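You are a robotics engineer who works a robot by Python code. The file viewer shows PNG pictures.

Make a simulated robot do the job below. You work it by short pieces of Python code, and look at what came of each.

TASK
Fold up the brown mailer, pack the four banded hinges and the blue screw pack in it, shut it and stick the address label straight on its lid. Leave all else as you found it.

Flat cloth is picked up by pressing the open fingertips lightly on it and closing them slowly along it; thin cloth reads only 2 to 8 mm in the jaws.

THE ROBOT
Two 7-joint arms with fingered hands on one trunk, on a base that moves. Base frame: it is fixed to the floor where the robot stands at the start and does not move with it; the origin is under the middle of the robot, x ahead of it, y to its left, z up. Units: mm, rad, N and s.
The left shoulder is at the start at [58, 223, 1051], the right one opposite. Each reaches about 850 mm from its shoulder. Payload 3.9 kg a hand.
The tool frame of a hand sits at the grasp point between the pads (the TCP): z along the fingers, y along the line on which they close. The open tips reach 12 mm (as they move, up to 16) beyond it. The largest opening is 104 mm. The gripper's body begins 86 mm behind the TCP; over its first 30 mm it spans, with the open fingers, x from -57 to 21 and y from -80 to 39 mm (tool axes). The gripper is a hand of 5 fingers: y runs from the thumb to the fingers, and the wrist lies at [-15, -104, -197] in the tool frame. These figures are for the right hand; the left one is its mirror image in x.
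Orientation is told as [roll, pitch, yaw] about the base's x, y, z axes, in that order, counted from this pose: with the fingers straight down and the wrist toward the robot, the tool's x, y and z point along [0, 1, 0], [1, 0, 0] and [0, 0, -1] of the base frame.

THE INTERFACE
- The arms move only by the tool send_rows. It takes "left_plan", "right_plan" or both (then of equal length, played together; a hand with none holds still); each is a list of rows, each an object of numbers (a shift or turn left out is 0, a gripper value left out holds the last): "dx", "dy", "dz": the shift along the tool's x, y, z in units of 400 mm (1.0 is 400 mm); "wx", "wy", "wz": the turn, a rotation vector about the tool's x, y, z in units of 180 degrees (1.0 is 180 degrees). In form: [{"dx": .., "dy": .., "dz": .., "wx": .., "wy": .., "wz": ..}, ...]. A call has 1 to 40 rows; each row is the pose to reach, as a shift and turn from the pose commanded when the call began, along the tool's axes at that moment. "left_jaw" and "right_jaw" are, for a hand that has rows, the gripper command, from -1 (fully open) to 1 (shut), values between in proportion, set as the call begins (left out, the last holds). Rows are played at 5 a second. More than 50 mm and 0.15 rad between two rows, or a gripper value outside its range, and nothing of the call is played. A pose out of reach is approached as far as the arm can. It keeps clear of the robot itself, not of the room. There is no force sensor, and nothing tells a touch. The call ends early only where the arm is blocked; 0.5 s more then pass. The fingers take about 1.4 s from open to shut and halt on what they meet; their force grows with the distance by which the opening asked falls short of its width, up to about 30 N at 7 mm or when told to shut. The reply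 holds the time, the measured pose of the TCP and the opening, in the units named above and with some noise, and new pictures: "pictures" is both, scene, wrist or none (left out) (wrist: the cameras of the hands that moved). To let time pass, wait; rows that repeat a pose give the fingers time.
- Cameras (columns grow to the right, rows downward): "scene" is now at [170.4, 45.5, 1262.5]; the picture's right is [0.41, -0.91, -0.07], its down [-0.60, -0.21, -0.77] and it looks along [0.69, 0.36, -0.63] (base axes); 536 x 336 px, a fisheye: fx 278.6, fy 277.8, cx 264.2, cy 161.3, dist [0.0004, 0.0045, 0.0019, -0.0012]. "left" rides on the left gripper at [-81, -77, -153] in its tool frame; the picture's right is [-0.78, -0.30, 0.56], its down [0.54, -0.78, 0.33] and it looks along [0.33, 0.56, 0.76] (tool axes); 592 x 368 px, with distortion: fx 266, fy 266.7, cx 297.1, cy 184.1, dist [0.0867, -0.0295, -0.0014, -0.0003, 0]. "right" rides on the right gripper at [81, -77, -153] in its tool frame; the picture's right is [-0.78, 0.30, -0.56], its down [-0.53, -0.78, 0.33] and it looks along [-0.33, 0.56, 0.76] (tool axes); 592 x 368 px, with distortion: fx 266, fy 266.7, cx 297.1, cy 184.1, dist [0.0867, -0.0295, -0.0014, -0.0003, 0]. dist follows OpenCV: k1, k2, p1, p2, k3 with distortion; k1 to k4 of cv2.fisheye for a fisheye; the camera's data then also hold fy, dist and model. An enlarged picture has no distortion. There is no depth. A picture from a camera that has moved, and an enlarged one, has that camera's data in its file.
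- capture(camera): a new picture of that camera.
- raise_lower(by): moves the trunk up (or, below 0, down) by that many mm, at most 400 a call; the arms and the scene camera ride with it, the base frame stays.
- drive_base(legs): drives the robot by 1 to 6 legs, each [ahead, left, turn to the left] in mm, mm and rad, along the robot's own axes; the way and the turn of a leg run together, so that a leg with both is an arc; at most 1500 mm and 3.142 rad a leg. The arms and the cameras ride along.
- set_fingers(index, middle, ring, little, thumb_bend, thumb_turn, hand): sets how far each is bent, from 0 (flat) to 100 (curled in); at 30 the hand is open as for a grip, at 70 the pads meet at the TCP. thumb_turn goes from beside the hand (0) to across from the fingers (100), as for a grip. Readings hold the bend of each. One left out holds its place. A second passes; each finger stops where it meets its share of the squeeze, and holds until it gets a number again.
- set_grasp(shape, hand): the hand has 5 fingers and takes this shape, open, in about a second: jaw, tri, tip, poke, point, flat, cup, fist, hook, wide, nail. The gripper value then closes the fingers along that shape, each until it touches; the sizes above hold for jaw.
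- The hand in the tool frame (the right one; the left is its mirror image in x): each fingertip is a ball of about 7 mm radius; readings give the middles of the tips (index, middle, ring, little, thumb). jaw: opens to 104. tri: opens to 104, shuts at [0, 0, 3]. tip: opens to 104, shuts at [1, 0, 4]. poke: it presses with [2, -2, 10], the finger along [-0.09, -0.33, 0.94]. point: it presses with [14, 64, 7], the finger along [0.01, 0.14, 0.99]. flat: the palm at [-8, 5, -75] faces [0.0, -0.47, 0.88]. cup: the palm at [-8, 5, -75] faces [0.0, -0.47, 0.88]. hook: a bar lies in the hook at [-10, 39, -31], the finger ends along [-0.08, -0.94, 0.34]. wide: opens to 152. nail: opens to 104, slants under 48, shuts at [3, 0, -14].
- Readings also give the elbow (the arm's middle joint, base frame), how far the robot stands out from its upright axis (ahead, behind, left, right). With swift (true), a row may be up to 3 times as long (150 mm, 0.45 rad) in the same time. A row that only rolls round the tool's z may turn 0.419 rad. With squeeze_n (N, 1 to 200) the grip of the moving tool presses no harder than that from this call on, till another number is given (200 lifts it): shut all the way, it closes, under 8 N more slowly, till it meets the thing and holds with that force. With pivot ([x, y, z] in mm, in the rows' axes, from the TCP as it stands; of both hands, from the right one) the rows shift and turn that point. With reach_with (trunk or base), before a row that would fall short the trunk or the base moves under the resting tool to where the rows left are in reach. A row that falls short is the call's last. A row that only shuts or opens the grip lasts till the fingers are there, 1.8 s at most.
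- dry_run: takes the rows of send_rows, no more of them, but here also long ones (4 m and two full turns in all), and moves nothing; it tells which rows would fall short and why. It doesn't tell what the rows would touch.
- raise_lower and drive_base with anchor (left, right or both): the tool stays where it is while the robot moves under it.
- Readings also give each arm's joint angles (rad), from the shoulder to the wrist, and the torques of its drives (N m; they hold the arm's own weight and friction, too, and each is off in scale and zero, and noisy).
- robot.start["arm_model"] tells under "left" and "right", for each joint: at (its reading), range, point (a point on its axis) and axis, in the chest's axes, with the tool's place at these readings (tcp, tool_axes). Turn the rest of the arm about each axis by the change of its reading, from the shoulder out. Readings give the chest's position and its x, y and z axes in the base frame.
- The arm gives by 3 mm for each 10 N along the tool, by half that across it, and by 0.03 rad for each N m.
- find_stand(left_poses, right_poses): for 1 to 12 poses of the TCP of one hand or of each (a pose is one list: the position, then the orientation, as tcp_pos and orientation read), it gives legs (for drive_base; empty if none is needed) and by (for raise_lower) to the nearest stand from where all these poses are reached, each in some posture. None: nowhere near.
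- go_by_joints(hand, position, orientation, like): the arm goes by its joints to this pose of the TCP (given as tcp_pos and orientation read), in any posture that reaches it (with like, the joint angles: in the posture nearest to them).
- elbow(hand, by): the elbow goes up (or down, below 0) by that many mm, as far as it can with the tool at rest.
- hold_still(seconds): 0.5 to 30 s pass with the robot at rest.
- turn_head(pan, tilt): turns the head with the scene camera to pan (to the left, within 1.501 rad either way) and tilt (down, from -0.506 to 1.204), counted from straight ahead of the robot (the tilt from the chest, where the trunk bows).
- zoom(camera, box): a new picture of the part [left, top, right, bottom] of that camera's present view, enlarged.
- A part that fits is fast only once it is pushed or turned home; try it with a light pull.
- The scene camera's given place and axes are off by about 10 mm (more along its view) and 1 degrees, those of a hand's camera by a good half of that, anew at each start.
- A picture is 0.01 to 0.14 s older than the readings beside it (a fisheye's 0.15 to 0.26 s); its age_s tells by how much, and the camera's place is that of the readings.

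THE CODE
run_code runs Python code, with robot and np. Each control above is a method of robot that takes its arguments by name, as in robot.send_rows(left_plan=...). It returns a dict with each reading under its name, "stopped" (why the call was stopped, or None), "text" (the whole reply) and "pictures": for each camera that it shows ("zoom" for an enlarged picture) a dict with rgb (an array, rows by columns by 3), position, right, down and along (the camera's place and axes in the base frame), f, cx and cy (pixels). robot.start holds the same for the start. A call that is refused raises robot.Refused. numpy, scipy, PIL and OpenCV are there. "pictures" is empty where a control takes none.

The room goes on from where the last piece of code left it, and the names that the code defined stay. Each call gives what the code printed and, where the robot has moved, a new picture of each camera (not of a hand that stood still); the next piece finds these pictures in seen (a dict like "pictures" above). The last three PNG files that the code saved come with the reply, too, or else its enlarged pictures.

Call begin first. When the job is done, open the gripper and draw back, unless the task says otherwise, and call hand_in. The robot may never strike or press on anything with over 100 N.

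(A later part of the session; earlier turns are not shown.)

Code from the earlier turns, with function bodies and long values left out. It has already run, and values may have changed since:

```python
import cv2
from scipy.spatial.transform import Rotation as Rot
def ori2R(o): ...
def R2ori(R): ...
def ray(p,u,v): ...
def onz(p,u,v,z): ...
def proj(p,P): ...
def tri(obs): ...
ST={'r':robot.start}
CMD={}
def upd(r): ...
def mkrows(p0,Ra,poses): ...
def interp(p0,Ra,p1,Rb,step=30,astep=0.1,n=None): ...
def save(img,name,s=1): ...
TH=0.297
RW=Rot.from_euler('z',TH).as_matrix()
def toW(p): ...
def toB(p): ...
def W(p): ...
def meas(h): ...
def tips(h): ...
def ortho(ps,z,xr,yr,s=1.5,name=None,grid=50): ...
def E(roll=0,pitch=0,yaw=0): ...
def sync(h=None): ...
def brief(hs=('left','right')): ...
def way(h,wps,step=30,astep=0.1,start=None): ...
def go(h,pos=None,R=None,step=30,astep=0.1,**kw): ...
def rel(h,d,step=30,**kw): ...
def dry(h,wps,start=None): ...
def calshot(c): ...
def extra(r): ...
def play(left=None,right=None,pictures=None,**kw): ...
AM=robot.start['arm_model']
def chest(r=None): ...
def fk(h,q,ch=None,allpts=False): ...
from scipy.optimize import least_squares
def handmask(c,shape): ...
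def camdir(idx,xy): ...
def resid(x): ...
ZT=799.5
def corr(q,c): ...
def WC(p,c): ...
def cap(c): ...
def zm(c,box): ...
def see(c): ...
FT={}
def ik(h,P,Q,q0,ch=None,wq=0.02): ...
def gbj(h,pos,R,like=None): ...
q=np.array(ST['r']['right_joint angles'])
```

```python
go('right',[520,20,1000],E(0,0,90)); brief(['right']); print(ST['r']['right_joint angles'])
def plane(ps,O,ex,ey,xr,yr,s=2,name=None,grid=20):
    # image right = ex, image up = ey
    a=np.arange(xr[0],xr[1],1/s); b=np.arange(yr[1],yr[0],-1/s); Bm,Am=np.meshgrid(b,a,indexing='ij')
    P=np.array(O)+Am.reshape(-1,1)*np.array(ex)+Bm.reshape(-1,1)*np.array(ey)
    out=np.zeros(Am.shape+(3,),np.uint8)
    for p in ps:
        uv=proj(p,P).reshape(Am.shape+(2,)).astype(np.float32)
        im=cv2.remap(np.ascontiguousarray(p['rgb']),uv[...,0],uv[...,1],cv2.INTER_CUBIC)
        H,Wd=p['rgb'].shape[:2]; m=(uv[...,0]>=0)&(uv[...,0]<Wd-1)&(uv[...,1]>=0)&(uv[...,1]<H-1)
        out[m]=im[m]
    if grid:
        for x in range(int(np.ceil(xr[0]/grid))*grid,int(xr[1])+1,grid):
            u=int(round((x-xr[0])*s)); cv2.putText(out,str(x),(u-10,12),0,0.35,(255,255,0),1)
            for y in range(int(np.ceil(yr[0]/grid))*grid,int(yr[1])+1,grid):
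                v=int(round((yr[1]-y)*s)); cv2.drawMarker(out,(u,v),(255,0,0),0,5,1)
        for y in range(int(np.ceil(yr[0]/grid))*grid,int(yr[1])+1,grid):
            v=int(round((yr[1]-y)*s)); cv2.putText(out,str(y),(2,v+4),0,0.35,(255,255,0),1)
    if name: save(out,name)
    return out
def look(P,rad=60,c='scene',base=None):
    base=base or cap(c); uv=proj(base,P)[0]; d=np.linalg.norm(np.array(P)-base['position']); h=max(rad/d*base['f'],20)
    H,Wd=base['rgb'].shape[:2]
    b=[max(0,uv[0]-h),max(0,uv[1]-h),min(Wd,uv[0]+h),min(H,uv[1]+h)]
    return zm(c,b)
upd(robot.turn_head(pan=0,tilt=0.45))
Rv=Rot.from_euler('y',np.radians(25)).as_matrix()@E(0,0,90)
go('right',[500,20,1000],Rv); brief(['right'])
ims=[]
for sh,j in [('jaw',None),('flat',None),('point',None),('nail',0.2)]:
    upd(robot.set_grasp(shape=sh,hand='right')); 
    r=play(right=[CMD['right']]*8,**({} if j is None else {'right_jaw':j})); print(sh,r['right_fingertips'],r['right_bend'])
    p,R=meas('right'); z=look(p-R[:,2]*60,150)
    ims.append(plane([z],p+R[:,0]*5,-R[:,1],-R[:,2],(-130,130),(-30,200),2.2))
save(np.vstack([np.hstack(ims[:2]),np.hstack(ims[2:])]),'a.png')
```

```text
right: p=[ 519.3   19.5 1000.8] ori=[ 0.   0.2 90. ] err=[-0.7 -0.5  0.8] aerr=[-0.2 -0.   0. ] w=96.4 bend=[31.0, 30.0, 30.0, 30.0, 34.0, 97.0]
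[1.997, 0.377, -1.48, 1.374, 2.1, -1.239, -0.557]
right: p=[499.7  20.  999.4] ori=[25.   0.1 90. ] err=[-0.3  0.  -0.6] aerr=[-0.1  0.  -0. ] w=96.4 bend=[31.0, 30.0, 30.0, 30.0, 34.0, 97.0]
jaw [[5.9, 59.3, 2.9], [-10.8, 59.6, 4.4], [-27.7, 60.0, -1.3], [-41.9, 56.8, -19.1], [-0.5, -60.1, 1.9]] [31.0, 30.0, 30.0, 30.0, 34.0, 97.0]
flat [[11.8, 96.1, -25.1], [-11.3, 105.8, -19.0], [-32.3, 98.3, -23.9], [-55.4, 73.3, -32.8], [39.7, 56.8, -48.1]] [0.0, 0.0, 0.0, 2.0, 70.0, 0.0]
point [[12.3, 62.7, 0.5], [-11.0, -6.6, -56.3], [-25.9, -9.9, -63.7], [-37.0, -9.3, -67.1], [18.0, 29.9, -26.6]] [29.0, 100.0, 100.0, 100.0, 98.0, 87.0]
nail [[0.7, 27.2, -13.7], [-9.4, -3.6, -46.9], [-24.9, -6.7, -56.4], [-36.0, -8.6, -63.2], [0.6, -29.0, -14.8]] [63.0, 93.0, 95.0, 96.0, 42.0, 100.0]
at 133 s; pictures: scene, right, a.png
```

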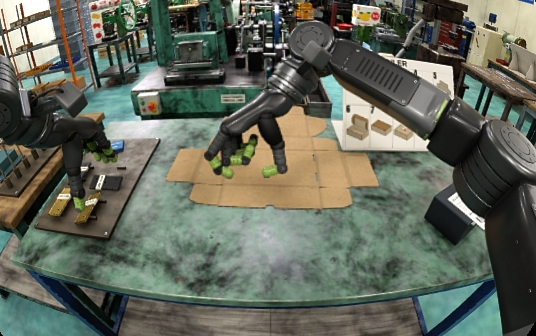

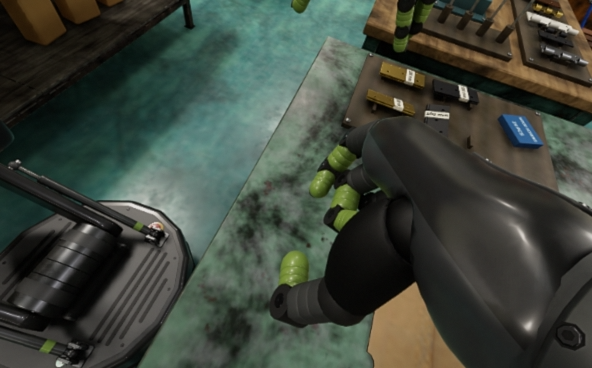

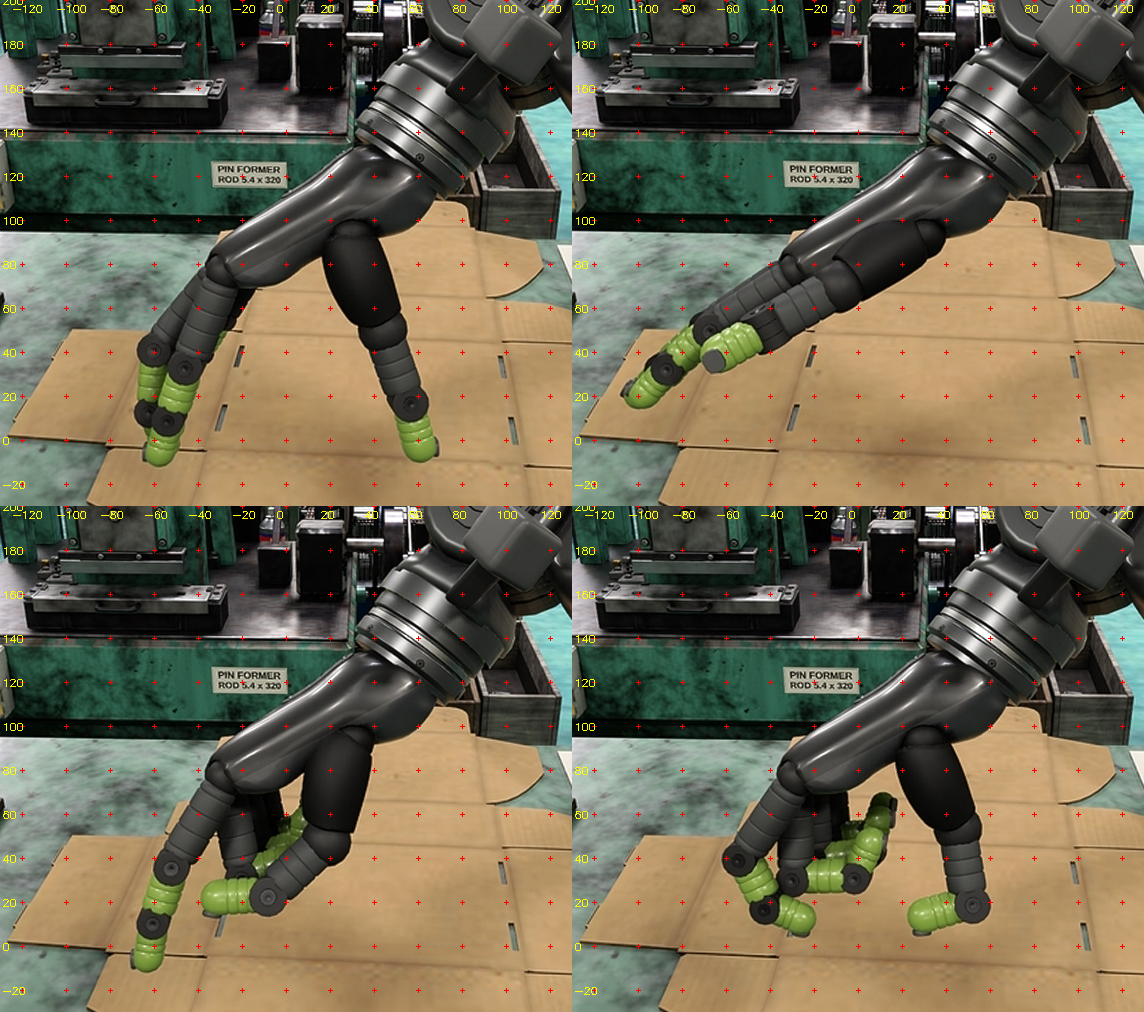

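```python
upd(robot.set_grasp(shape='jaw',hand='right'))
go('right',[480,-260,1000],E(0,0,20))
r=upd(robot.raise_lower(by=150)); print(extra(r)); sync(); 
play(left=way('left',[([450,300,1020],E(0,0,-20))]),right=way('right',[([450,-300,1020],E(0,0,20))])); brief()
print(r['chest position'],r['chest axes'],r['trunk travel left (down, up)'],r['stands out'])
upd(robot.turn_head(pan=0,tilt=0.7)); upd(robot.hold_still(seconds=1))
s=cap('scene'); print(s['position'])
zs=[look([x,y,803],130,base=s) for x,y in [(1060,60),(1060,-140),(790,170),(790,-220),(760,-20)]]
_=ortho([s]+zs,ZT+3,(600,1220),(-340,290),1.8,'a.png')
z=look([780,-310,803],50,base=s); save(z['rgb'],'b.png')
```

```text
[]
left: p=[ 448.8  301.1 1017.2] ori=[  0.4  -0.1 -19.8] err=[-1.2  1.1 -2.8] aerr=[ 0.4 -0.2  0.2] w=103.7 bend=[30.0, 30.0, 30.0, 30.0, 30.0, 97.0]
right: p=[ 450.2 -298.8 1022.4] ori=[ 0.2  0.1 20.1] err=[0.2 1.2 2.4] aerr=[0.1 0.2 0.1] w=99.2 bend=[31.0, 30.0, 30.0, 32.0, 11.0, 97.0]
[-34.5, 411.0, 1210.3] [[0.9552, 0.2954, -0.0188], [-0.2955, 0.9553, 0.0001], [0.018, 0.0054, 0.9998]] [-325.0, 67.0] [554.0, 351.0, 554.0, 575.0]
[  95.541   -7.76  1421.168]
at 144 s; pictures: scene, right, left, a.png, b.png
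```

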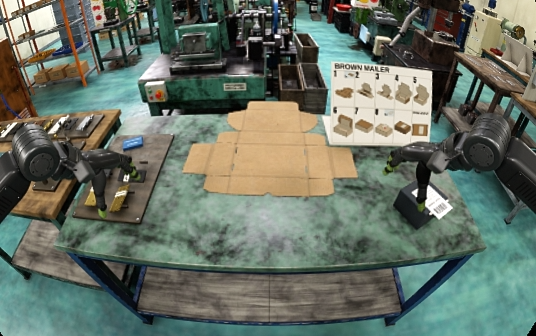

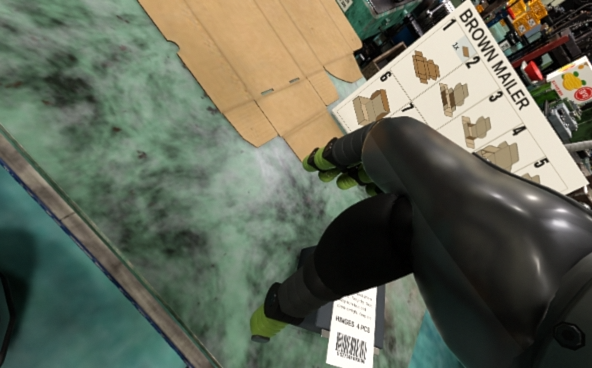

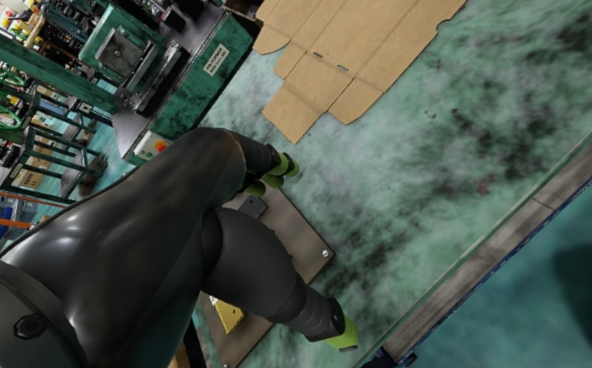

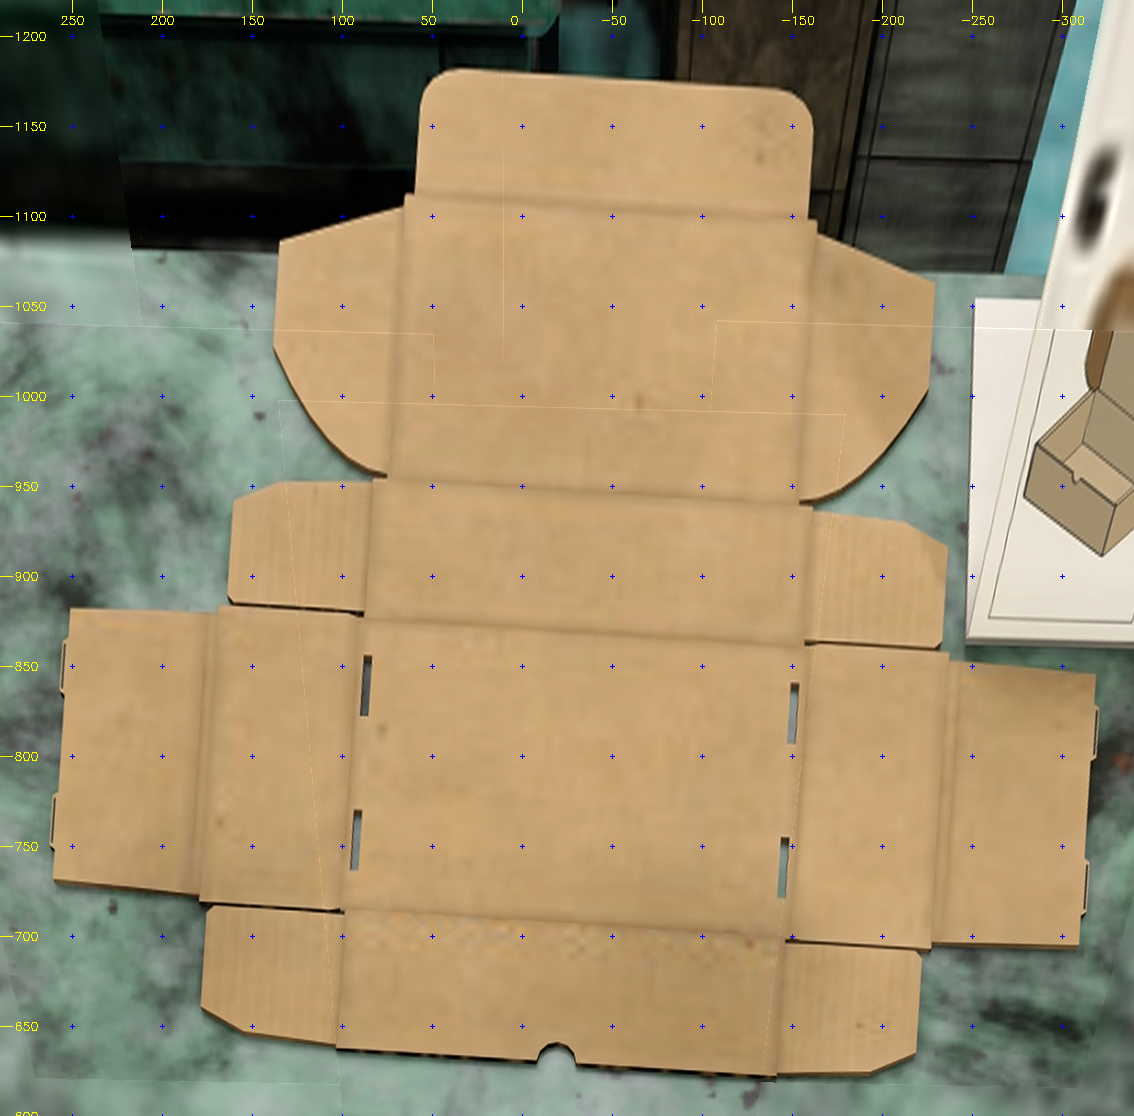

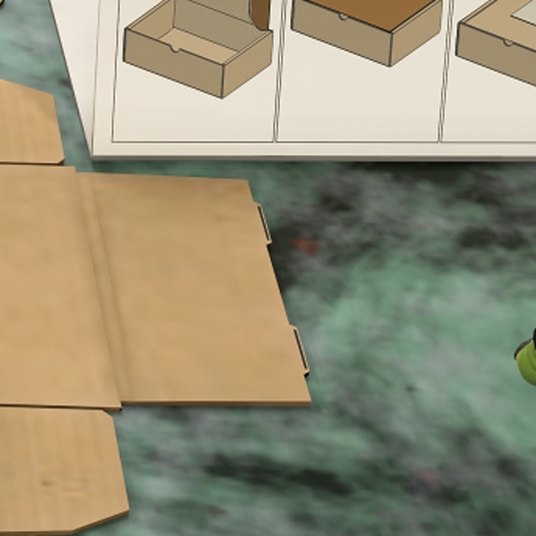

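```python
def drive(*legs,**kw):
    r=upd(robot.drive_base(legs=[list(map(float,l)) for l in legs],**kw)); 
    if extra(r) or r['stopped']: print(extra(r),r['stopped'])
    upd(robot.hold_still(seconds=1.0)); sync(); x,y,t=ST['r']['robot x, y, heading']; print('robot at',toW([x,y,0])[:2],t-TH)
def trunk(by,**kw):
    r=upd(robot.raise_lower(by=by,**kw)); 
    if extra(r) or r['stopped']: print(extra(r),r['stopped'])
    upd(robot.hold_still(seconds=1.0)); sync(); print('chest',chest()[0],ST['r']['trunk travel left (down, up)'])
drive([55,-20,0]); trunk(-50)
print(dry('right',[([730,-40,900],E(0,0,60)),[730,-40,810]]))
go('right',[730,-40,900],E(0,0,60)); go('right',[730,-40,825],step=20); brief(['right'])
def info(h):
    r=ST['r']; p,R=meas(h)
    print(h,'cmd',np.round(CMD[h][0],1),'err',np.round(p-CMD[h][0],1),'tipz',np.round(tips(h)[:,2]-ZT,1),'tq',r[h+'_joint torques'])
for z in (820,817,815,813,811):
    go('right',[730,-40,z]); upd(robot.hold_still(seconds=0.5)); info('right')
```

```text
robot at [ 60.71  -22.032] 0.0040000000000000036
chest [  43.655  -23.086 1159.8  ] [-275.0, 117.0]
right hand would fall short: row 3 (row 3: the arm is stretched; short by 10.0 mm and 0.0 rad; the last pose is in reach with the trunk moved by -100.0 mm; with reach_with the robot looks for a place from which the rows are in reach)
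right fingertips at the last pose, as now bent (base frame): [[701.0, 652.0, 807.0], [718.0, 650.0, 806.0], [734.0, 647.0, 810.0], [749.0, 640.0, 828.0], [681.0, 537.0, 809.0]]
right: p=[730.5 -40.5 826.1] ori=[ 0.  -0.1 59.6] err=[ 0.5 -0.5  1.1] aerr=[ 0.  -0.  -0.4] w=99.2 bend=[31.0, 30.0, 30.0, 32.0, 11.0, 97.0]
right cmd [730. -40. 820.] err [ 0.7 -0.2 -0.4] tipz [17.1 16.2 20.3 38.4 19. ] tq [20.73, -1.69, 2.1, 4.9, 0.46, 0.7, -0.12]
right cmd [730. -40. 817.] err [0.3 0.4 1.9] tipz [16.4 15.5 19.6 37.7 18.3] tq [20.42, -1.41, 1.64, 5.0, 0.37, 0.59, -0.08]
right cmd [730. -40. 815.] err [ 0.7  0.2 -0.3] tipz [12.2 11.3 15.4 33.5 14.1] tq [20.96, -1.69, 1.81, 4.61, 0.46, 0.65, -0.13]
right cmd [730. -40. 813.] err [-0.1  1.1  1. ] tipz [11.7 12.3 15.  33.  13.1] tq [19.44, -2.21, 1.35, 3.81, 0.22, 0.52, -0.12]
right cmd [730. -40. 811.] err [-1.5 -0.5  3.8] tipz [12.5 11.7 15.8 33.9 13.9] tq [18.89, -1.72, 1.53, 4.11, 0.24, 0.52, -0.15]
at 160 s; pictures: scene, right, left
```

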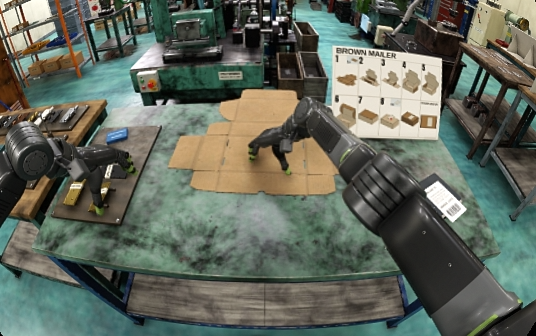

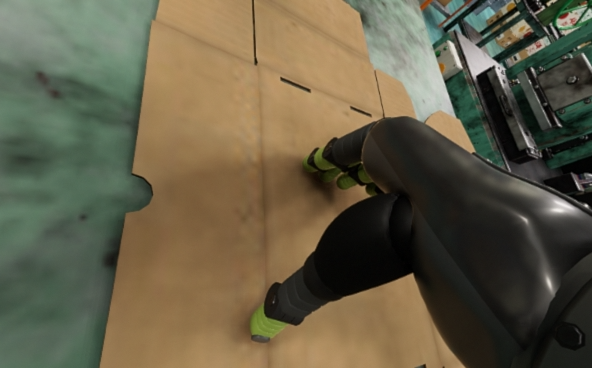

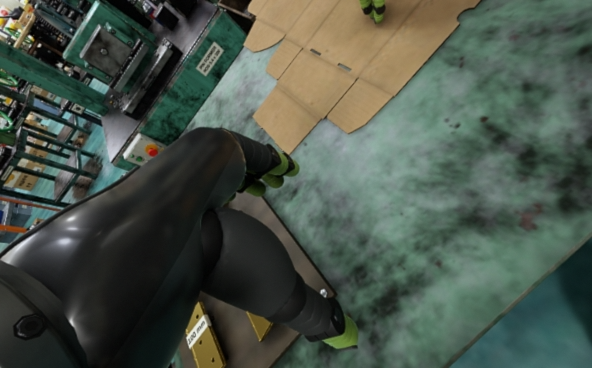

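```python
def RZ(d): return Rot.from_euler('z',np.radians(d)).as_matrix()
def RX(d): return Rot.from_euler('x',np.radians(d)).as_matrix()
def RY(d): return Rot.from_euler('y',np.radians(d)).as_matrix()
go('right',[730,-40,810.5],E(0,-1.2,60)); info('right')
c0=np.array([788.6,-29.2,0]); c1=np.array([495,-15,0])
p1=c1+RZ(3.6)@(CMD['right'][0]-c0)
pm=(CMD['right'][0]*0.75+p1*0.25)
go('right',pm,E(0,-1.2,61),step=12); info('right')
```

```text
right cmd [730.  -40.  810.5] err [ 0.2 -1.6  1.5] tipz [10.6  9.  14.  32.1 10.2] tq [18.64, -2.48, 2.15, 3.58, 0.31, 0.66, -0.18]
right cmd [656.8 -37.4 810.5] err [-1.4 -1.1  3.5] tipz [12.8 11.2 16.1 34.1 11.4] tq [15.98, -0.83, 4.74, 3.46, 0.23, 0.38, -0.14]
at 162 s; pictures: scene, right
```

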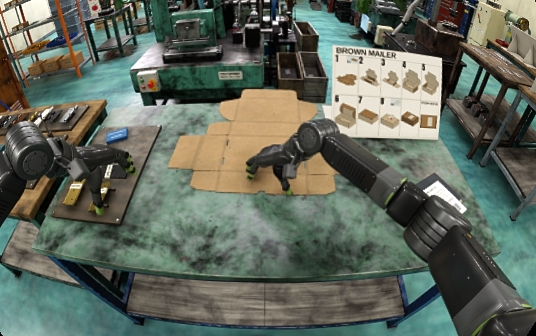

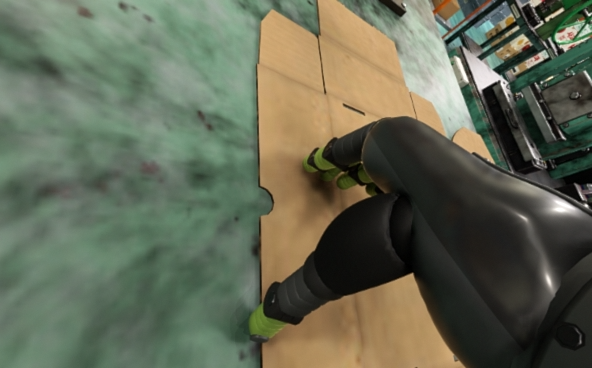

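```python
rel('right',[0,0,60]); go('right',[480,-280,1000],E(0,0,30)); upd(robot.hold_still(seconds=0.7))
def top(xr,yr,z=803,s_=1.6,name='a.png',n=(2,2)):
    s=cap('scene'); zs=[]
    dx=(xr[1]-xr[0])/n[0]; dy=(yr[1]-yr[0])/n[1]
    for i in range(n[0]):
        for j in range(n[1]):
            c=np.array([[xr[0]+dx*(i+a),yr[0]+dy*(j+b),z] for a in (0,.5,1) for b in (0,.5,1)]); uv=proj(s,c)
            b=[max(0,uv[:,0].min()-2),max(0,uv[:,1].min()-2),min(536,uv[:,0].max()+2),min(336,uv[:,1].max()+2)]
            zs.append(zm('scene',b))
    ortho([s]+zs,z,xr,yr,s_,name)
    return [s]+zs
_=top((380,1220),(-400,380),s_=1.3)
```

```text
at 167 s; pictures: scene, right, a.png
```

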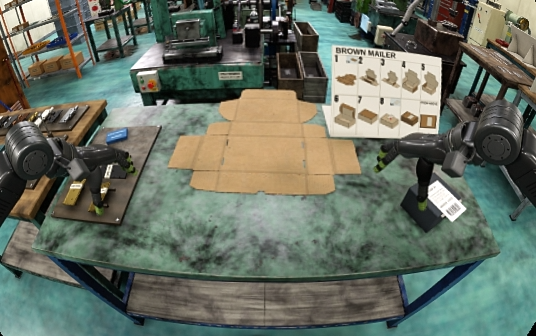

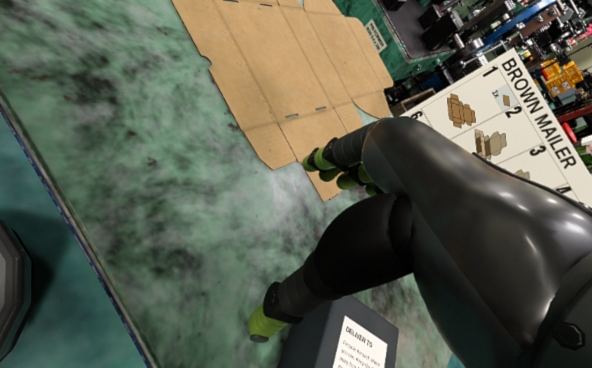

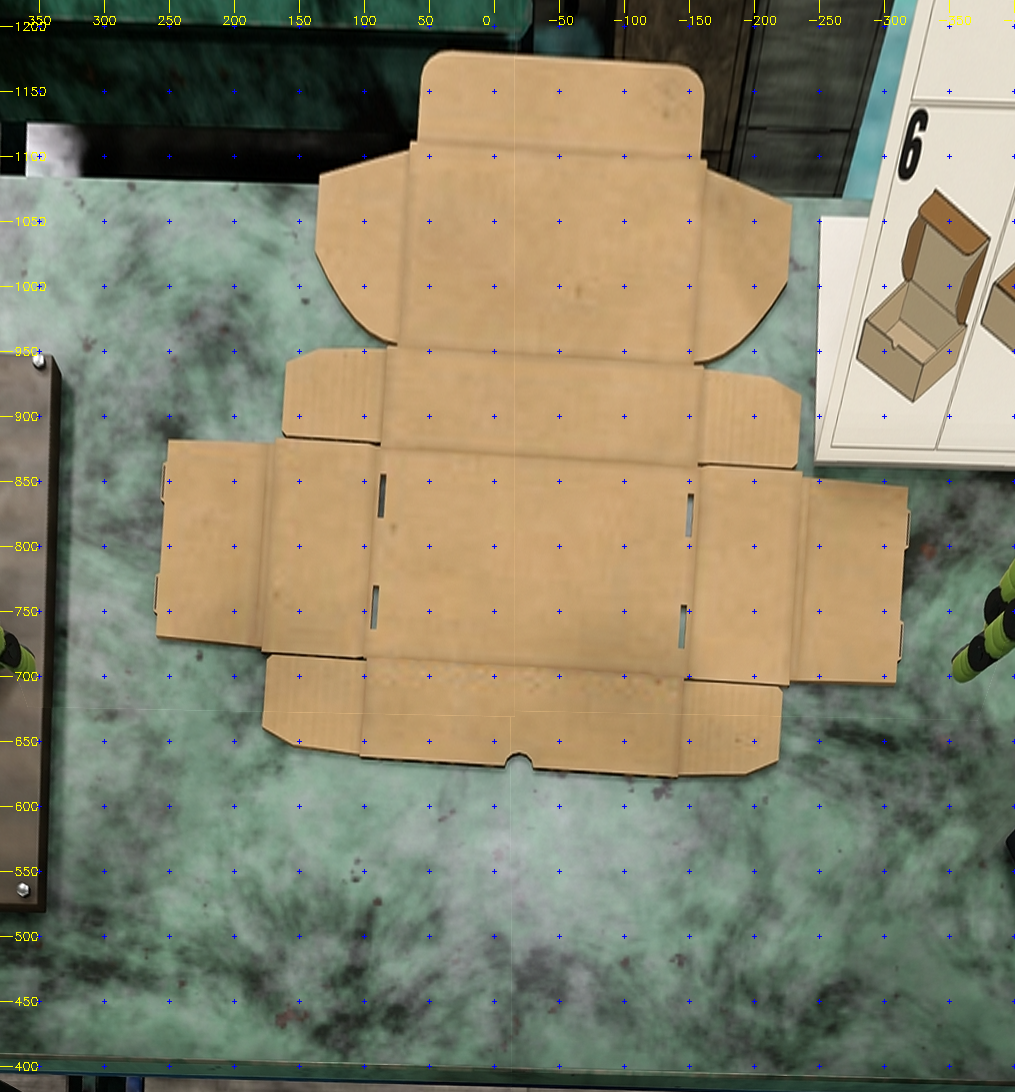

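```python
def fing(h,wait=0,**kw):
    r=upd(robot.set_fingers(hand=h,**kw))
    if wait: r=upd(robot.hold_still(seconds=wait))
    print(h,r[h+'_bend'],r[h+'_fingertips']); return r
def shape(h,sh,jaw=None,n=6,**kw):
    r=upd(robot.set_grasp(shape=sh,hand=h))
    r=play(**{h:[CMD[h]]*n},**({} if jaw is None else {h+'_jaw':jaw}),**kw)
    r=upd(robot.hold_still(seconds=0.8))
    print(h,sh,r[h+'_bend'],r[h+'_fingertips'],r[h+'_width']); return r
go('right',[560,-90,930],E(0,0,0))
shape('right','nail',0.15)
fing('right',1.5,index=100,middle=100,ring=100,little=100)
BK={'c':np.array([788.6,-29.2,ZT]),'a':-3.6}
def B(u,v,z=0): return BK['c']+RZ(BK['a'])@np.array([u,v,z],float)
def tip_to(h,i,P,R):
    return np.array(P,float)-R@np.array(ST['r'][h+'_fingertips'][i])
Rn=E(0,0,-3.6)
go('right',tip_to('right',4,B(-185,-60,25),Rn),Rn); info('right')
z=look(tips('right')[4],45,'right')
```

```text
right nail [62.0, 93.0, 95.0, 96.0, 40.0, 100.0] [[0.6, 28.5, -13.9], [-9.2, -4.2, -47.3], [-24.4, -7.3, -55.7], [-37.0, -8.2, -61.9], [1.2, -29.8, -14.8]] 43.8
right [100.0, 100.0, 100.0, 100.0, 40.0, 100.0] [[6.1, -4.4, -57.6], [-10.7, -7.4, -57.0], [-25.4, -9.7, -62.4], [-36.3, -10.5, -66.2], [1.2, -29.8, -14.8]]
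right cmd [629.9 -80.5 809.7] err [-2.7 -1.3  2.5] tipz [70.3 69.8 75.2 79.1 27.6] tq [16.09, -0.75, 5.93, 3.78, -0.84, 0.47, -0.1]
at 179 s; pictures: scene, right, 218_zoom.png
```

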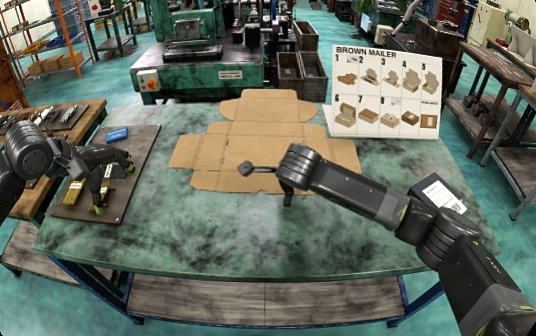

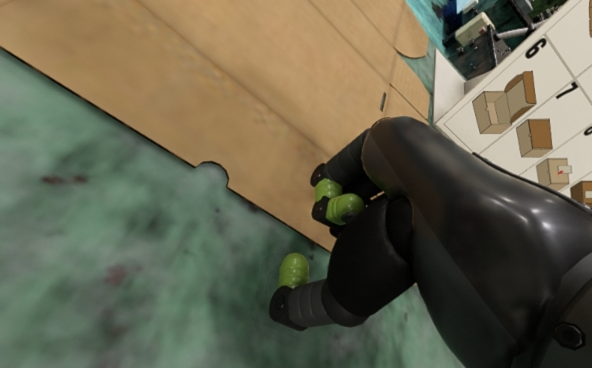

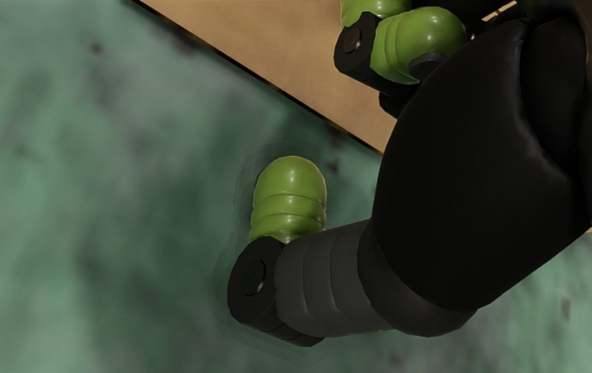

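```python
go('left',[620,150,880],E(0,0,-55))
for z in (16,12,10,8.5):
    go('right',tip_to('right',4,B(-178,-60,z),Rn),Rn); upd(robot.hold_still(seconds=0.5)); info('right')
z=look(tips('right')[4],40,'left'); save(z['rgb'],'a.png')
go('right',tip_to('right',4,B(-158,-60,8.5),Rn),Rn,step=3); info('right')
z=look(tips('right')[4],40,'left'); save(z['rgb'],'b.png')
```

```text
right cmd [636.8 -81.  800.7] err [-2.  -0.8 -0.4] tipz [58.4 57.9 63.3 67.2 15.7] tq [16.63, -0.83, 6.16, 3.57, -0.77, 0.55, -0.11]
right cmd [636.8 -81.  796.7] err [-1.8 -0.5 -0.2] tipz [54.6 54.1 59.5 63.4 11.9] tq [16.81, -0.81, 6.13, 3.63, -0.76, 0.57, -0.12]
right cmd [636.8 -81.  794.7] err [-0.8 -0.6  0.4] tipz [53.2 52.7 58.1 62.  10.5] tq [16.67, -1.37, 6.12, 3.58, -0.76, 0.56, -0.13]
right cmd [636.8 -81.  793.2] err [-0.1 -1.   0.2] tipz [51.5 51.  56.4 60.3  8.8] tq [16.66, -1.18, 6.09, 3.47, -0.79, 0.55, -0.12]
right cmd [656.8 -82.2 793.2] err [-2.4 -0.2  0.2] tipz [51.5 51.  56.4 60.3  8.8] tq [16.91, -0.68, 6.07, 3.27, -0.82, 0.64, -0.13]
at 187 s; pictures: scene, right, left, a.png, b.png
```

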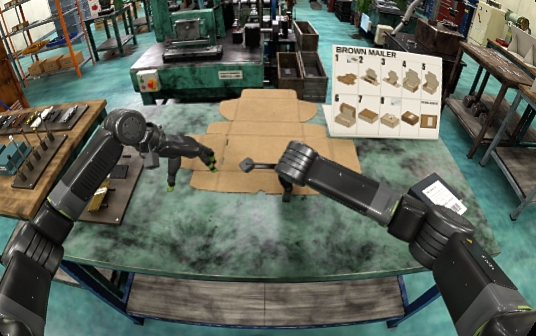

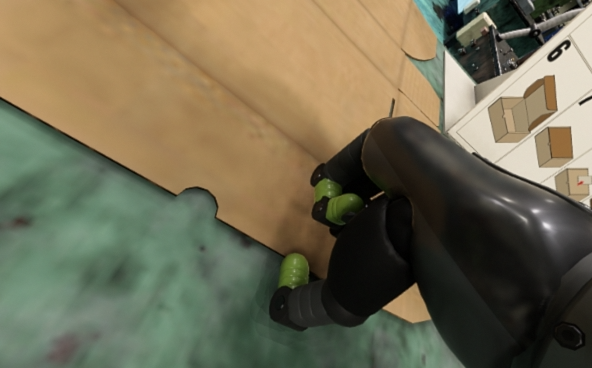

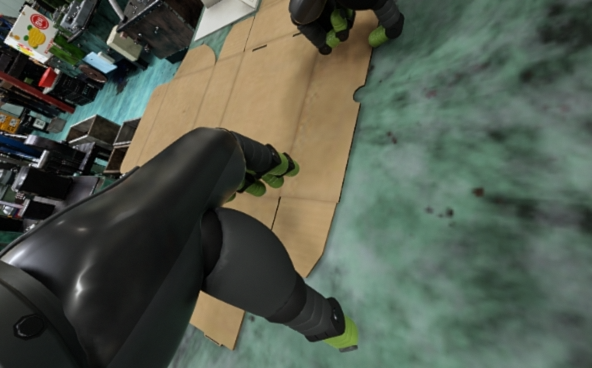

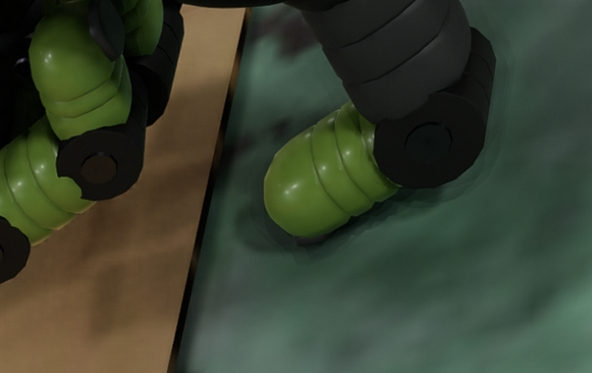

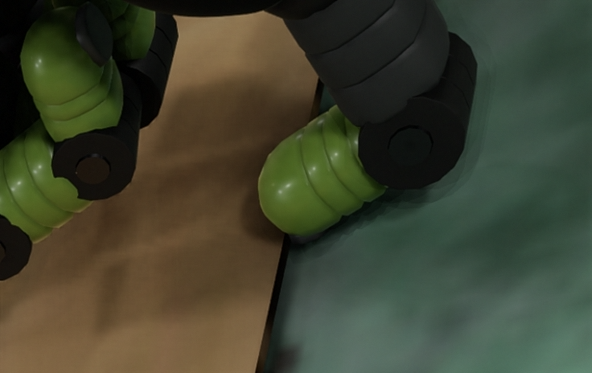

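```python
go('right',tip_to('right',4,B(-166,-60,7),Rn),Rn,step=3); upd(robot.hold_still(seconds=0.5)); info('right')
go('right',tip_to('right',4,B(-150,-60,7),Rn),Rn,step=2); info('right')
z=look(tips('right')[4],40,'left'); save(z['rgb'],'a.png')
go('right',tip_to('right',4,B(-144,-60,20),Rn),Rn,step=2); info('right')
z=look(tips('right')[4],40,'left'); save(z['rgb'],'b.png')
```

```text
right cmd [648.8 -81.7 791.7] err [-1.   0.1  1.5] tipz [51.3 50.8 56.2 60.1  8.9] tq [15.35, -0.97, 5.11, 3.03, -0.46, 0.28, -0.19]
right cmd [663.7 -82.2 791.4] err [-2.  -1.   3.2] tipz [52.7 52.2 57.6 61.5 10.3] tq [16.98, -1.41, 5.58, 2.67, -0.74, 0.67, -0.17]
right cmd [671.  -83.1 804.4] err [-1.9 -0.3  1.1] tipz [63.6 63.1 68.5 72.4 21.2] tq [18.03, -0.91, 6.08, 3.81, -0.67, 0.56, -0.16]
at 192 s; pictures: scene, right, a.png, b.png
```

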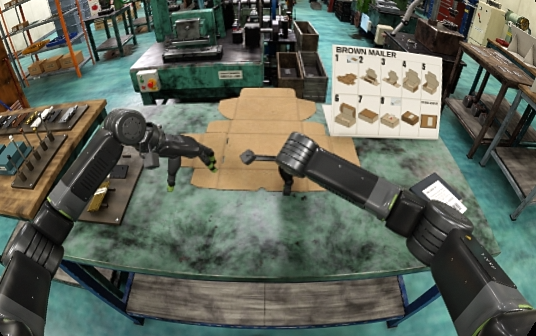

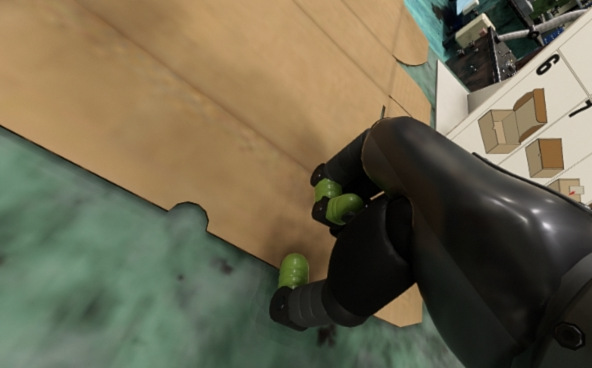

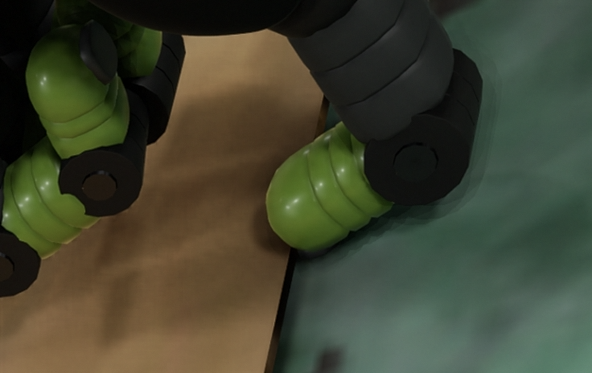

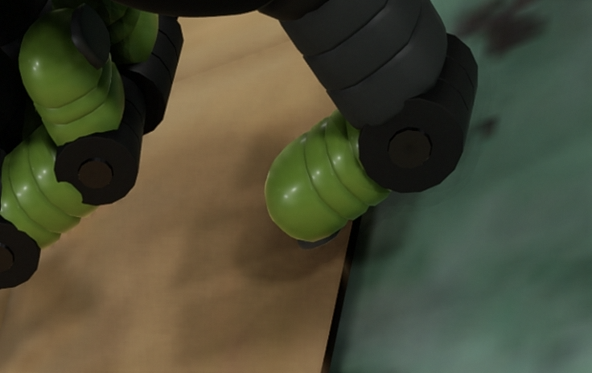

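```python
play(left=way('left',[([520,260,950],E(0,0,-20))]),right=way('right',[CMD['right'][0]+[0,0,60],([520,-260,960],E(0,0,20))]))
shape('right','point'); shape('left','point')
def slots(ps,z=ZT+3,show=False):
    out=[]
    for u,v in [(-43,119),(43,119),(-43,-119),(43,-119)]:
        c=B(u,v); o=ortho(ps,z,(c[0]-36,c[0]+36),(c[1]-24,c[1]+24),3,grid=0).astype(int)
        m=((o[...,0]-o[...,2])<38).astype(np.uint8)
        n,l,st,ce=cv2.connectedComponentsWithStats(m)
        best=None
        for k in range(1,n):
            if 600<st[k,4]<2200 and 80<st[k,3]<125: best=k
        out.append(None if best is None else np.array([c[0]+36-ce[best][1]/3,c[1]+24-ce[best][0]/3]))
    return out
def fitB(pts,ref=[(-42.9,118.9),(42.9,118.9),(-42.9,-118.9),(42.9,-118.9)]):
    A=np.array([r for r,p in zip(ref,pts) if p is not None],float); P=np.array([p[:2] for p in pts if p is not None])
    a=A-A.mean(0); p=P-P.mean(0); ang=np.arctan2((a[:,0]*p[:,1]-a[:,1]*p[:,0]).sum(),(a*p).sum())
    R=RZ(np.degrees(ang))[:2,:2]; c=P.mean(0)-R@A.mean(0)
    print('fit',c,np.degrees(ang),'res',np.round(np.abs(A@R.T+c-P).max(),1),len(P))
    BK['c']=np.r_[c,ZT]; BK['a']=np.degrees(ang)
ps=top((600,1000),(-400,300),s_=1.5,n=(1,2))
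sl=slots(ps); print(sl); fitB(sl)
```

```text
right point [29.0, 100.0, 100.0, 100.0, 98.0, 87.0] [[14.3, 62.2, 0.0], [-10.4, -6.5, -57.0], [-24.8, -9.8, -62.3], [-36.8, -9.8, -67.0], [17.4, 29.9, -27.1]] 0.1
left point [28.0, 100.0, 100.0, 100.0, 99.0, 87.0] [[-14.1, 62.2, -0.4], [10.1, -7.3, -57.0], [25.0, -10.2, -62.4], [37.4, -10.0, -67.1], [-16.4, 31.3, -27.3]] 0.3
[array([761.555,  91.454]), array([847.175,  86.966]), array([ 748.55 , -145.645]), array([ 834.208, -150.093])]
fit [797.872 -29.33 ] -3.1180494274338297 res 0.3 4
at 202 s; pictures: scene, right, left, a.png
```

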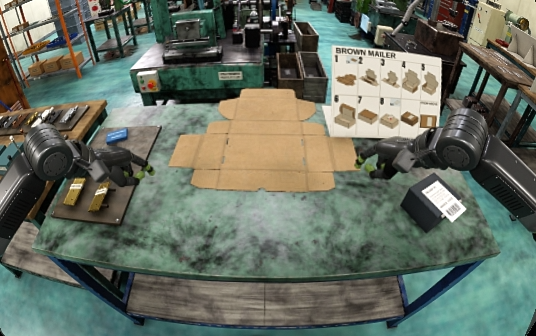

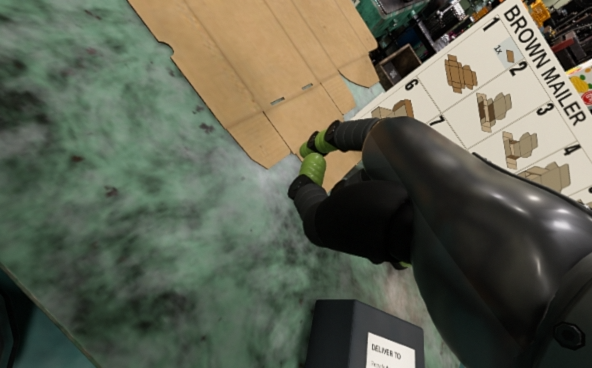

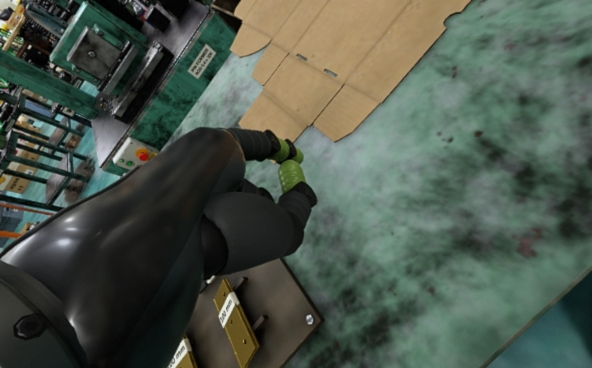

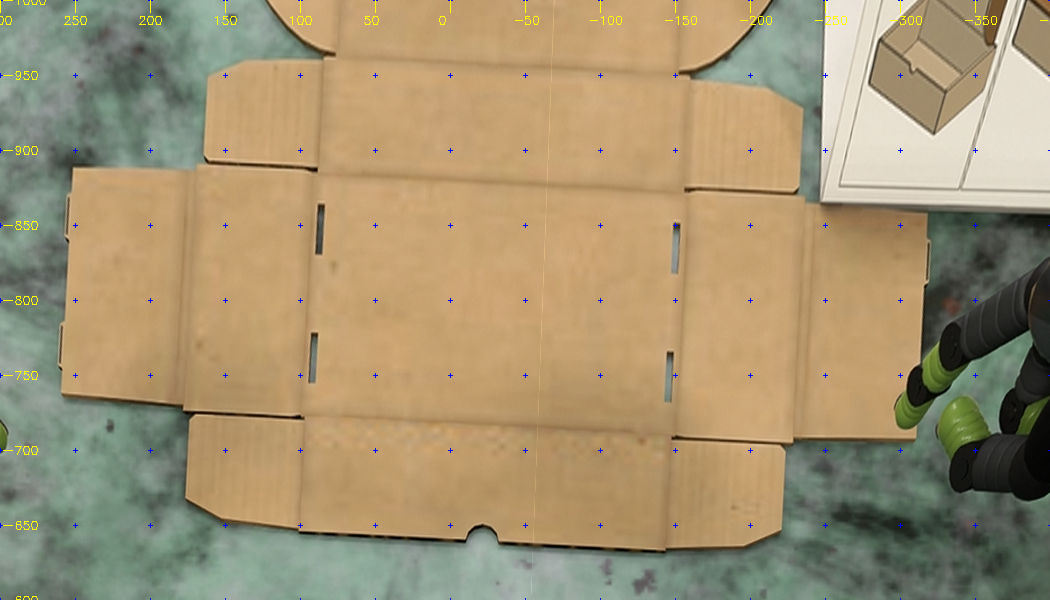

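```python
RL=E(0,5,-15); RR=E(0,5,15)
def both(pl,Rl,pr,Rr,step=30,astep=0.1,**kw):
    a=way('left',[(pl,Rl)],step,astep); b=way('right',[(pr,Rr)],step,astep); n=max(len(a),len(b))
    a=interp(*CMD['left'],*a[-1],n=n); b=interp(*CMD['right'],*b[-1],n=n)
    return play(left=a,right=b,**kw)
def settle(t=0.5): return upd(robot.hold_still(seconds=t))
tl=B(-45,119,0); tr=B(-45,-119,0)
both(tip_to('left',0,tl+[0,0,40],RL),RL,tip_to('right',0,tr+[0,0,40],RR),RR); settle(); info('left'); info('right')
both(tip_to('left',0,tl+[0,0,16],RL),RL,tip_to('right',0,tr+[0,0,16],RR),RR,step=10); settle(); info('left'); info('right')
print(tips('left')[0]-tl,tips('right')[0]-tr)
el=tips('left')[0]-tl; er=tips('right')[0]-tr
both(CMD['left'][0]-[0,el[1],7.5],RL,CMD['right'][0]-[0,er[1],7.5],RR,step=3); settle(); info('left'); info('right')
both(CMD['left'][0]-[55,0,0],RL,CMD['right'][0]-[55,0,0],RR,step=6); info('left'); info('right')
```

```text
left cmd [703.2 121.6 844.5] err [-1.2 -1.  -1.4] tipz [ 38.7 101.  106.5 111.1  68.2] tq [12.68, 1.34, 5.94, 3.43, -0.36, 0.57, 0.08]
right cmd [ 690.3 -175.6  844.9] err [-0.9 -3.4  2.7] tipz [ 42.5 105.4 111.  115.6  72.4] tq [17.91, 0.82, 6.42, 3.38, -0.4, 0.83, -0.07]
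left cmd [703.2 121.6 820.5] err [-1.  -0.2  0.7] tipz [16.6 79.1 84.7 89.3 46.2] tq [12.82, 0.05, 5.67, 3.27, -0.32, 0.68, 0.02]
right cmd [ 690.3 -175.6  820.9] err [-1.9 -0.8  1.8] tipz [17.7 80.5 86.1 90.7 47.6] tq [18.27, 0.17, 6.24, 3.34, -0.34, 0.9, -0.12]
[-1.097 -0.363 16.626] [-1.937 -0.769 17.714]
left cmd [703.2 122.  813. ] err [-1.1 -1.2  0.3] tipz [ 8.7 71.2 76.7 81.3 38.4] tq [12.2, 1.67, 5.41, 2.92, -0.36, 0.38, 0.03]
right cmd [ 690.3 -174.8  813.4] err [ 0.2 -1.2  1.1] tipz [ 9.6 72.3 77.8 82.5 39.4] tq [17.6, 0.24, 5.99, 3.52, -0.35, 0.85, -0.08]
left cmd [648.2 122.  813. ] err [ 1.6 -1.8  2. ] tipz [10.2 72.9 78.5 83.1 40.1] tq [10.8, 1.01, 5.61, 2.65, -0.14, 0.24, -0.01]
right cmd [ 635.3 -174.8  813.4] err [-0.9 -0.8  2.2] tipz [10.7 73.4 78.9 83.6 40.5] tq [16.48, 1.07, 6.76, 3.43, -0.38, 0.77, -0.13]
at 211 s; pictures: scene, right, left
```

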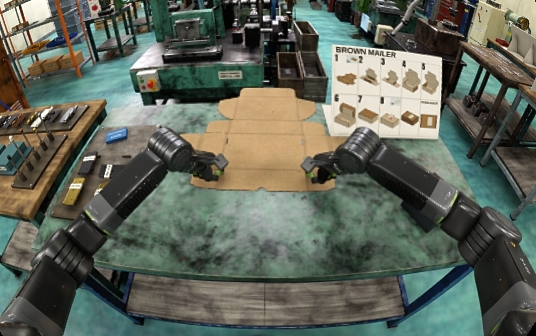

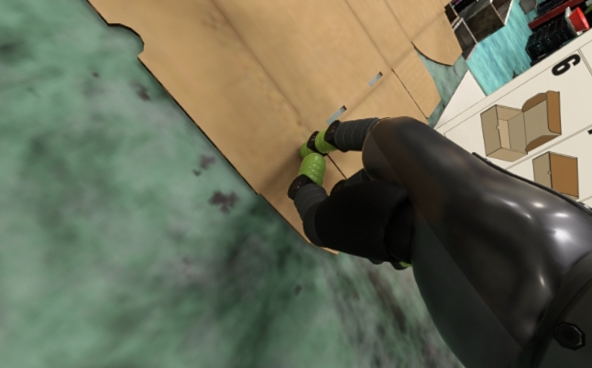

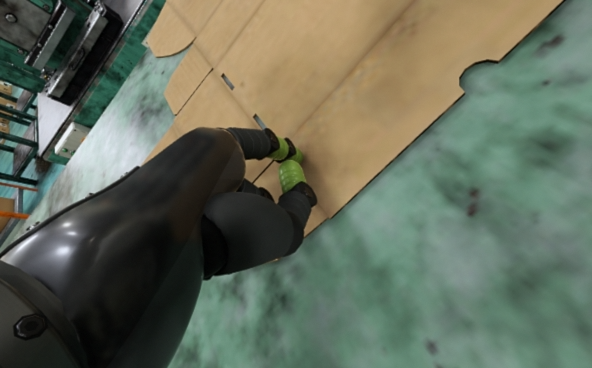

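```python
both(CMD['left'][0]+[0,0,90],RL,CMD['right'][0]+[0,0,90],RR)
both([600,160,1060],RL,[600,-160,1060],RR)
trunk(-190); brief()
RL=E(0,-3,0); RR=E(-18,-3,-5)
tl=B(170,163,0); tr=B(170,-163,0)
print(dry('left',[(tip_to('left',0,tl+[0,0,60],RL),RL),tip_to('left',0,tl+[0,0,6],RL)]))
print(dry('right',[(tip_to('right',0,tr+[0,0,60],RR),RR),tip_to('right',0,tr+[0,0,6],RR)]))
print(ST['r']['left_elbow'],ST['r']['right_elbow'])
```

```text
[] the arm was blocked; the commanded pose is now the measured one
chest [113.479 -23.541 982.5  ] [-107.0, 285.0]
left: p=[602.6 162.  882.1] ori=[ -0.4   5.8 -15.1] err=[0. 0. 0.] aerr=[0. 0. 0.] w=95.8 bend=[29.0, 100.0, 100.0, 100.0, 99.0, 87.0]
right: p=[ 601.5 -160.4  879.8] ori=[ 0.3  5.6 15.2] err=[0. 0. 0.] aerr=[0. 0. 0.] w=0.1 bend=[29.0, 100.0, 100.0, 100.0, 98.0, 87.0]
left hand would fall short: row 2, 3 (row 2: the arm is stretched; short by 27.0 mm and 0.017 rad; the last pose is in reach with the trunk moved by -50.0 mm; with reach_with the robot looks for a place from which the rows are in reach)
left fingertips at the last pose, as now bent (base frame): [[881.0, 826.0, 806.0], [804.0, 827.0, 859.0], [797.0, 841.0, 865.0], [793.0, 852.0, 869.0], [850.0, 813.0, 831.0]]
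right hand would fall short: row 2, 3 (row 2: the arm is stretched; short by 17.0 mm and 0.035 rad; the last pose is in reach with the trunk moved by -50.0 mm; with reach_with the robot looks for a place from which the rows are in reach)
right fingertips at the last pose, as now bent (base frame): [[959.0, 507.0, 806.0], [889.0, 487.0, 864.0], [888.0, 474.0, 874.0], [890.0, 464.0, 881.0], [924.0, 511.0, 829.0]]
[267.1, 893.8, 867.5] [508.1, 159.8, 884.3]
at 218 s; pictures: scene, right, left
```

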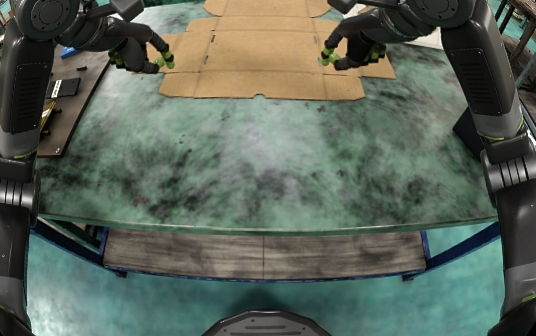

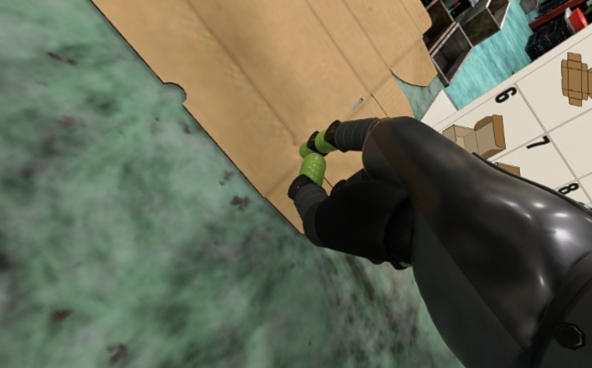

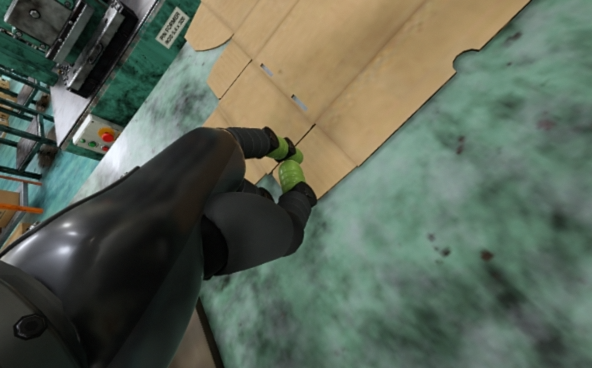

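```python
print(toW(ST['r']['left_elbow']),toW(ST['r']['right_elbow']),ST['r']['left_joint torques'],ST['r']['right_joint torques'])
trunk(100)
def elb(h,by):
    r=upd(robot.elbow(hand=h,by=by)); print(h,'elbow',toW(r[h+'_elbow']),r[h+'_joint angles'],extra(r),r['stopped'])
elb('left',120); elb('right',120); brief()
upd(robot.turn_head(pan=0,tilt=0.55))
```

```text
[409.643 370.435 867.5  ] [ 425.285 -401.959  884.3  ] [10.05, 2.53, 5.6, 1.09, -0.58, 0.62, 0.01] [14.92, 0.36, 5.52, 1.17, -0.52, 0.81, -0.12]
chest [  66.705  -23.971 1090.4  ] [-207.0, 185.0]
left elbow [ 343.278  422.852 1091.9  ] [1.682, 0.803, -1.236, 1.759, 1.288, -1.461, 0.663] [] None
right elbow [ 366.965 -444.557 1103.9  ] [1.751, 0.709, -1.321, 1.763, 1.285, -1.454, 0.784] [] None
left: p=[602.7 162.1 982.7] ori=[ -0.3   5.7 -15.1] err=[-0.2 -0.   0.3] aerr=[0. 0. 0.] w=95.8 bend=[29.0, 100.0, 100.0, 100.0, 99.0, 87.0]
right: p=[ 600.8 -160.6  980.4] ori=[ 0.5  5.8 15.1] err=[-0.8 -1.7  0.6] aerr=[ 0.1  0.1 -0.1] w=0.1 bend=[29.0, 100.0, 100.0, 100.0, 98.0, 87.0]
at 225 s; pictures: scene, right, left
```

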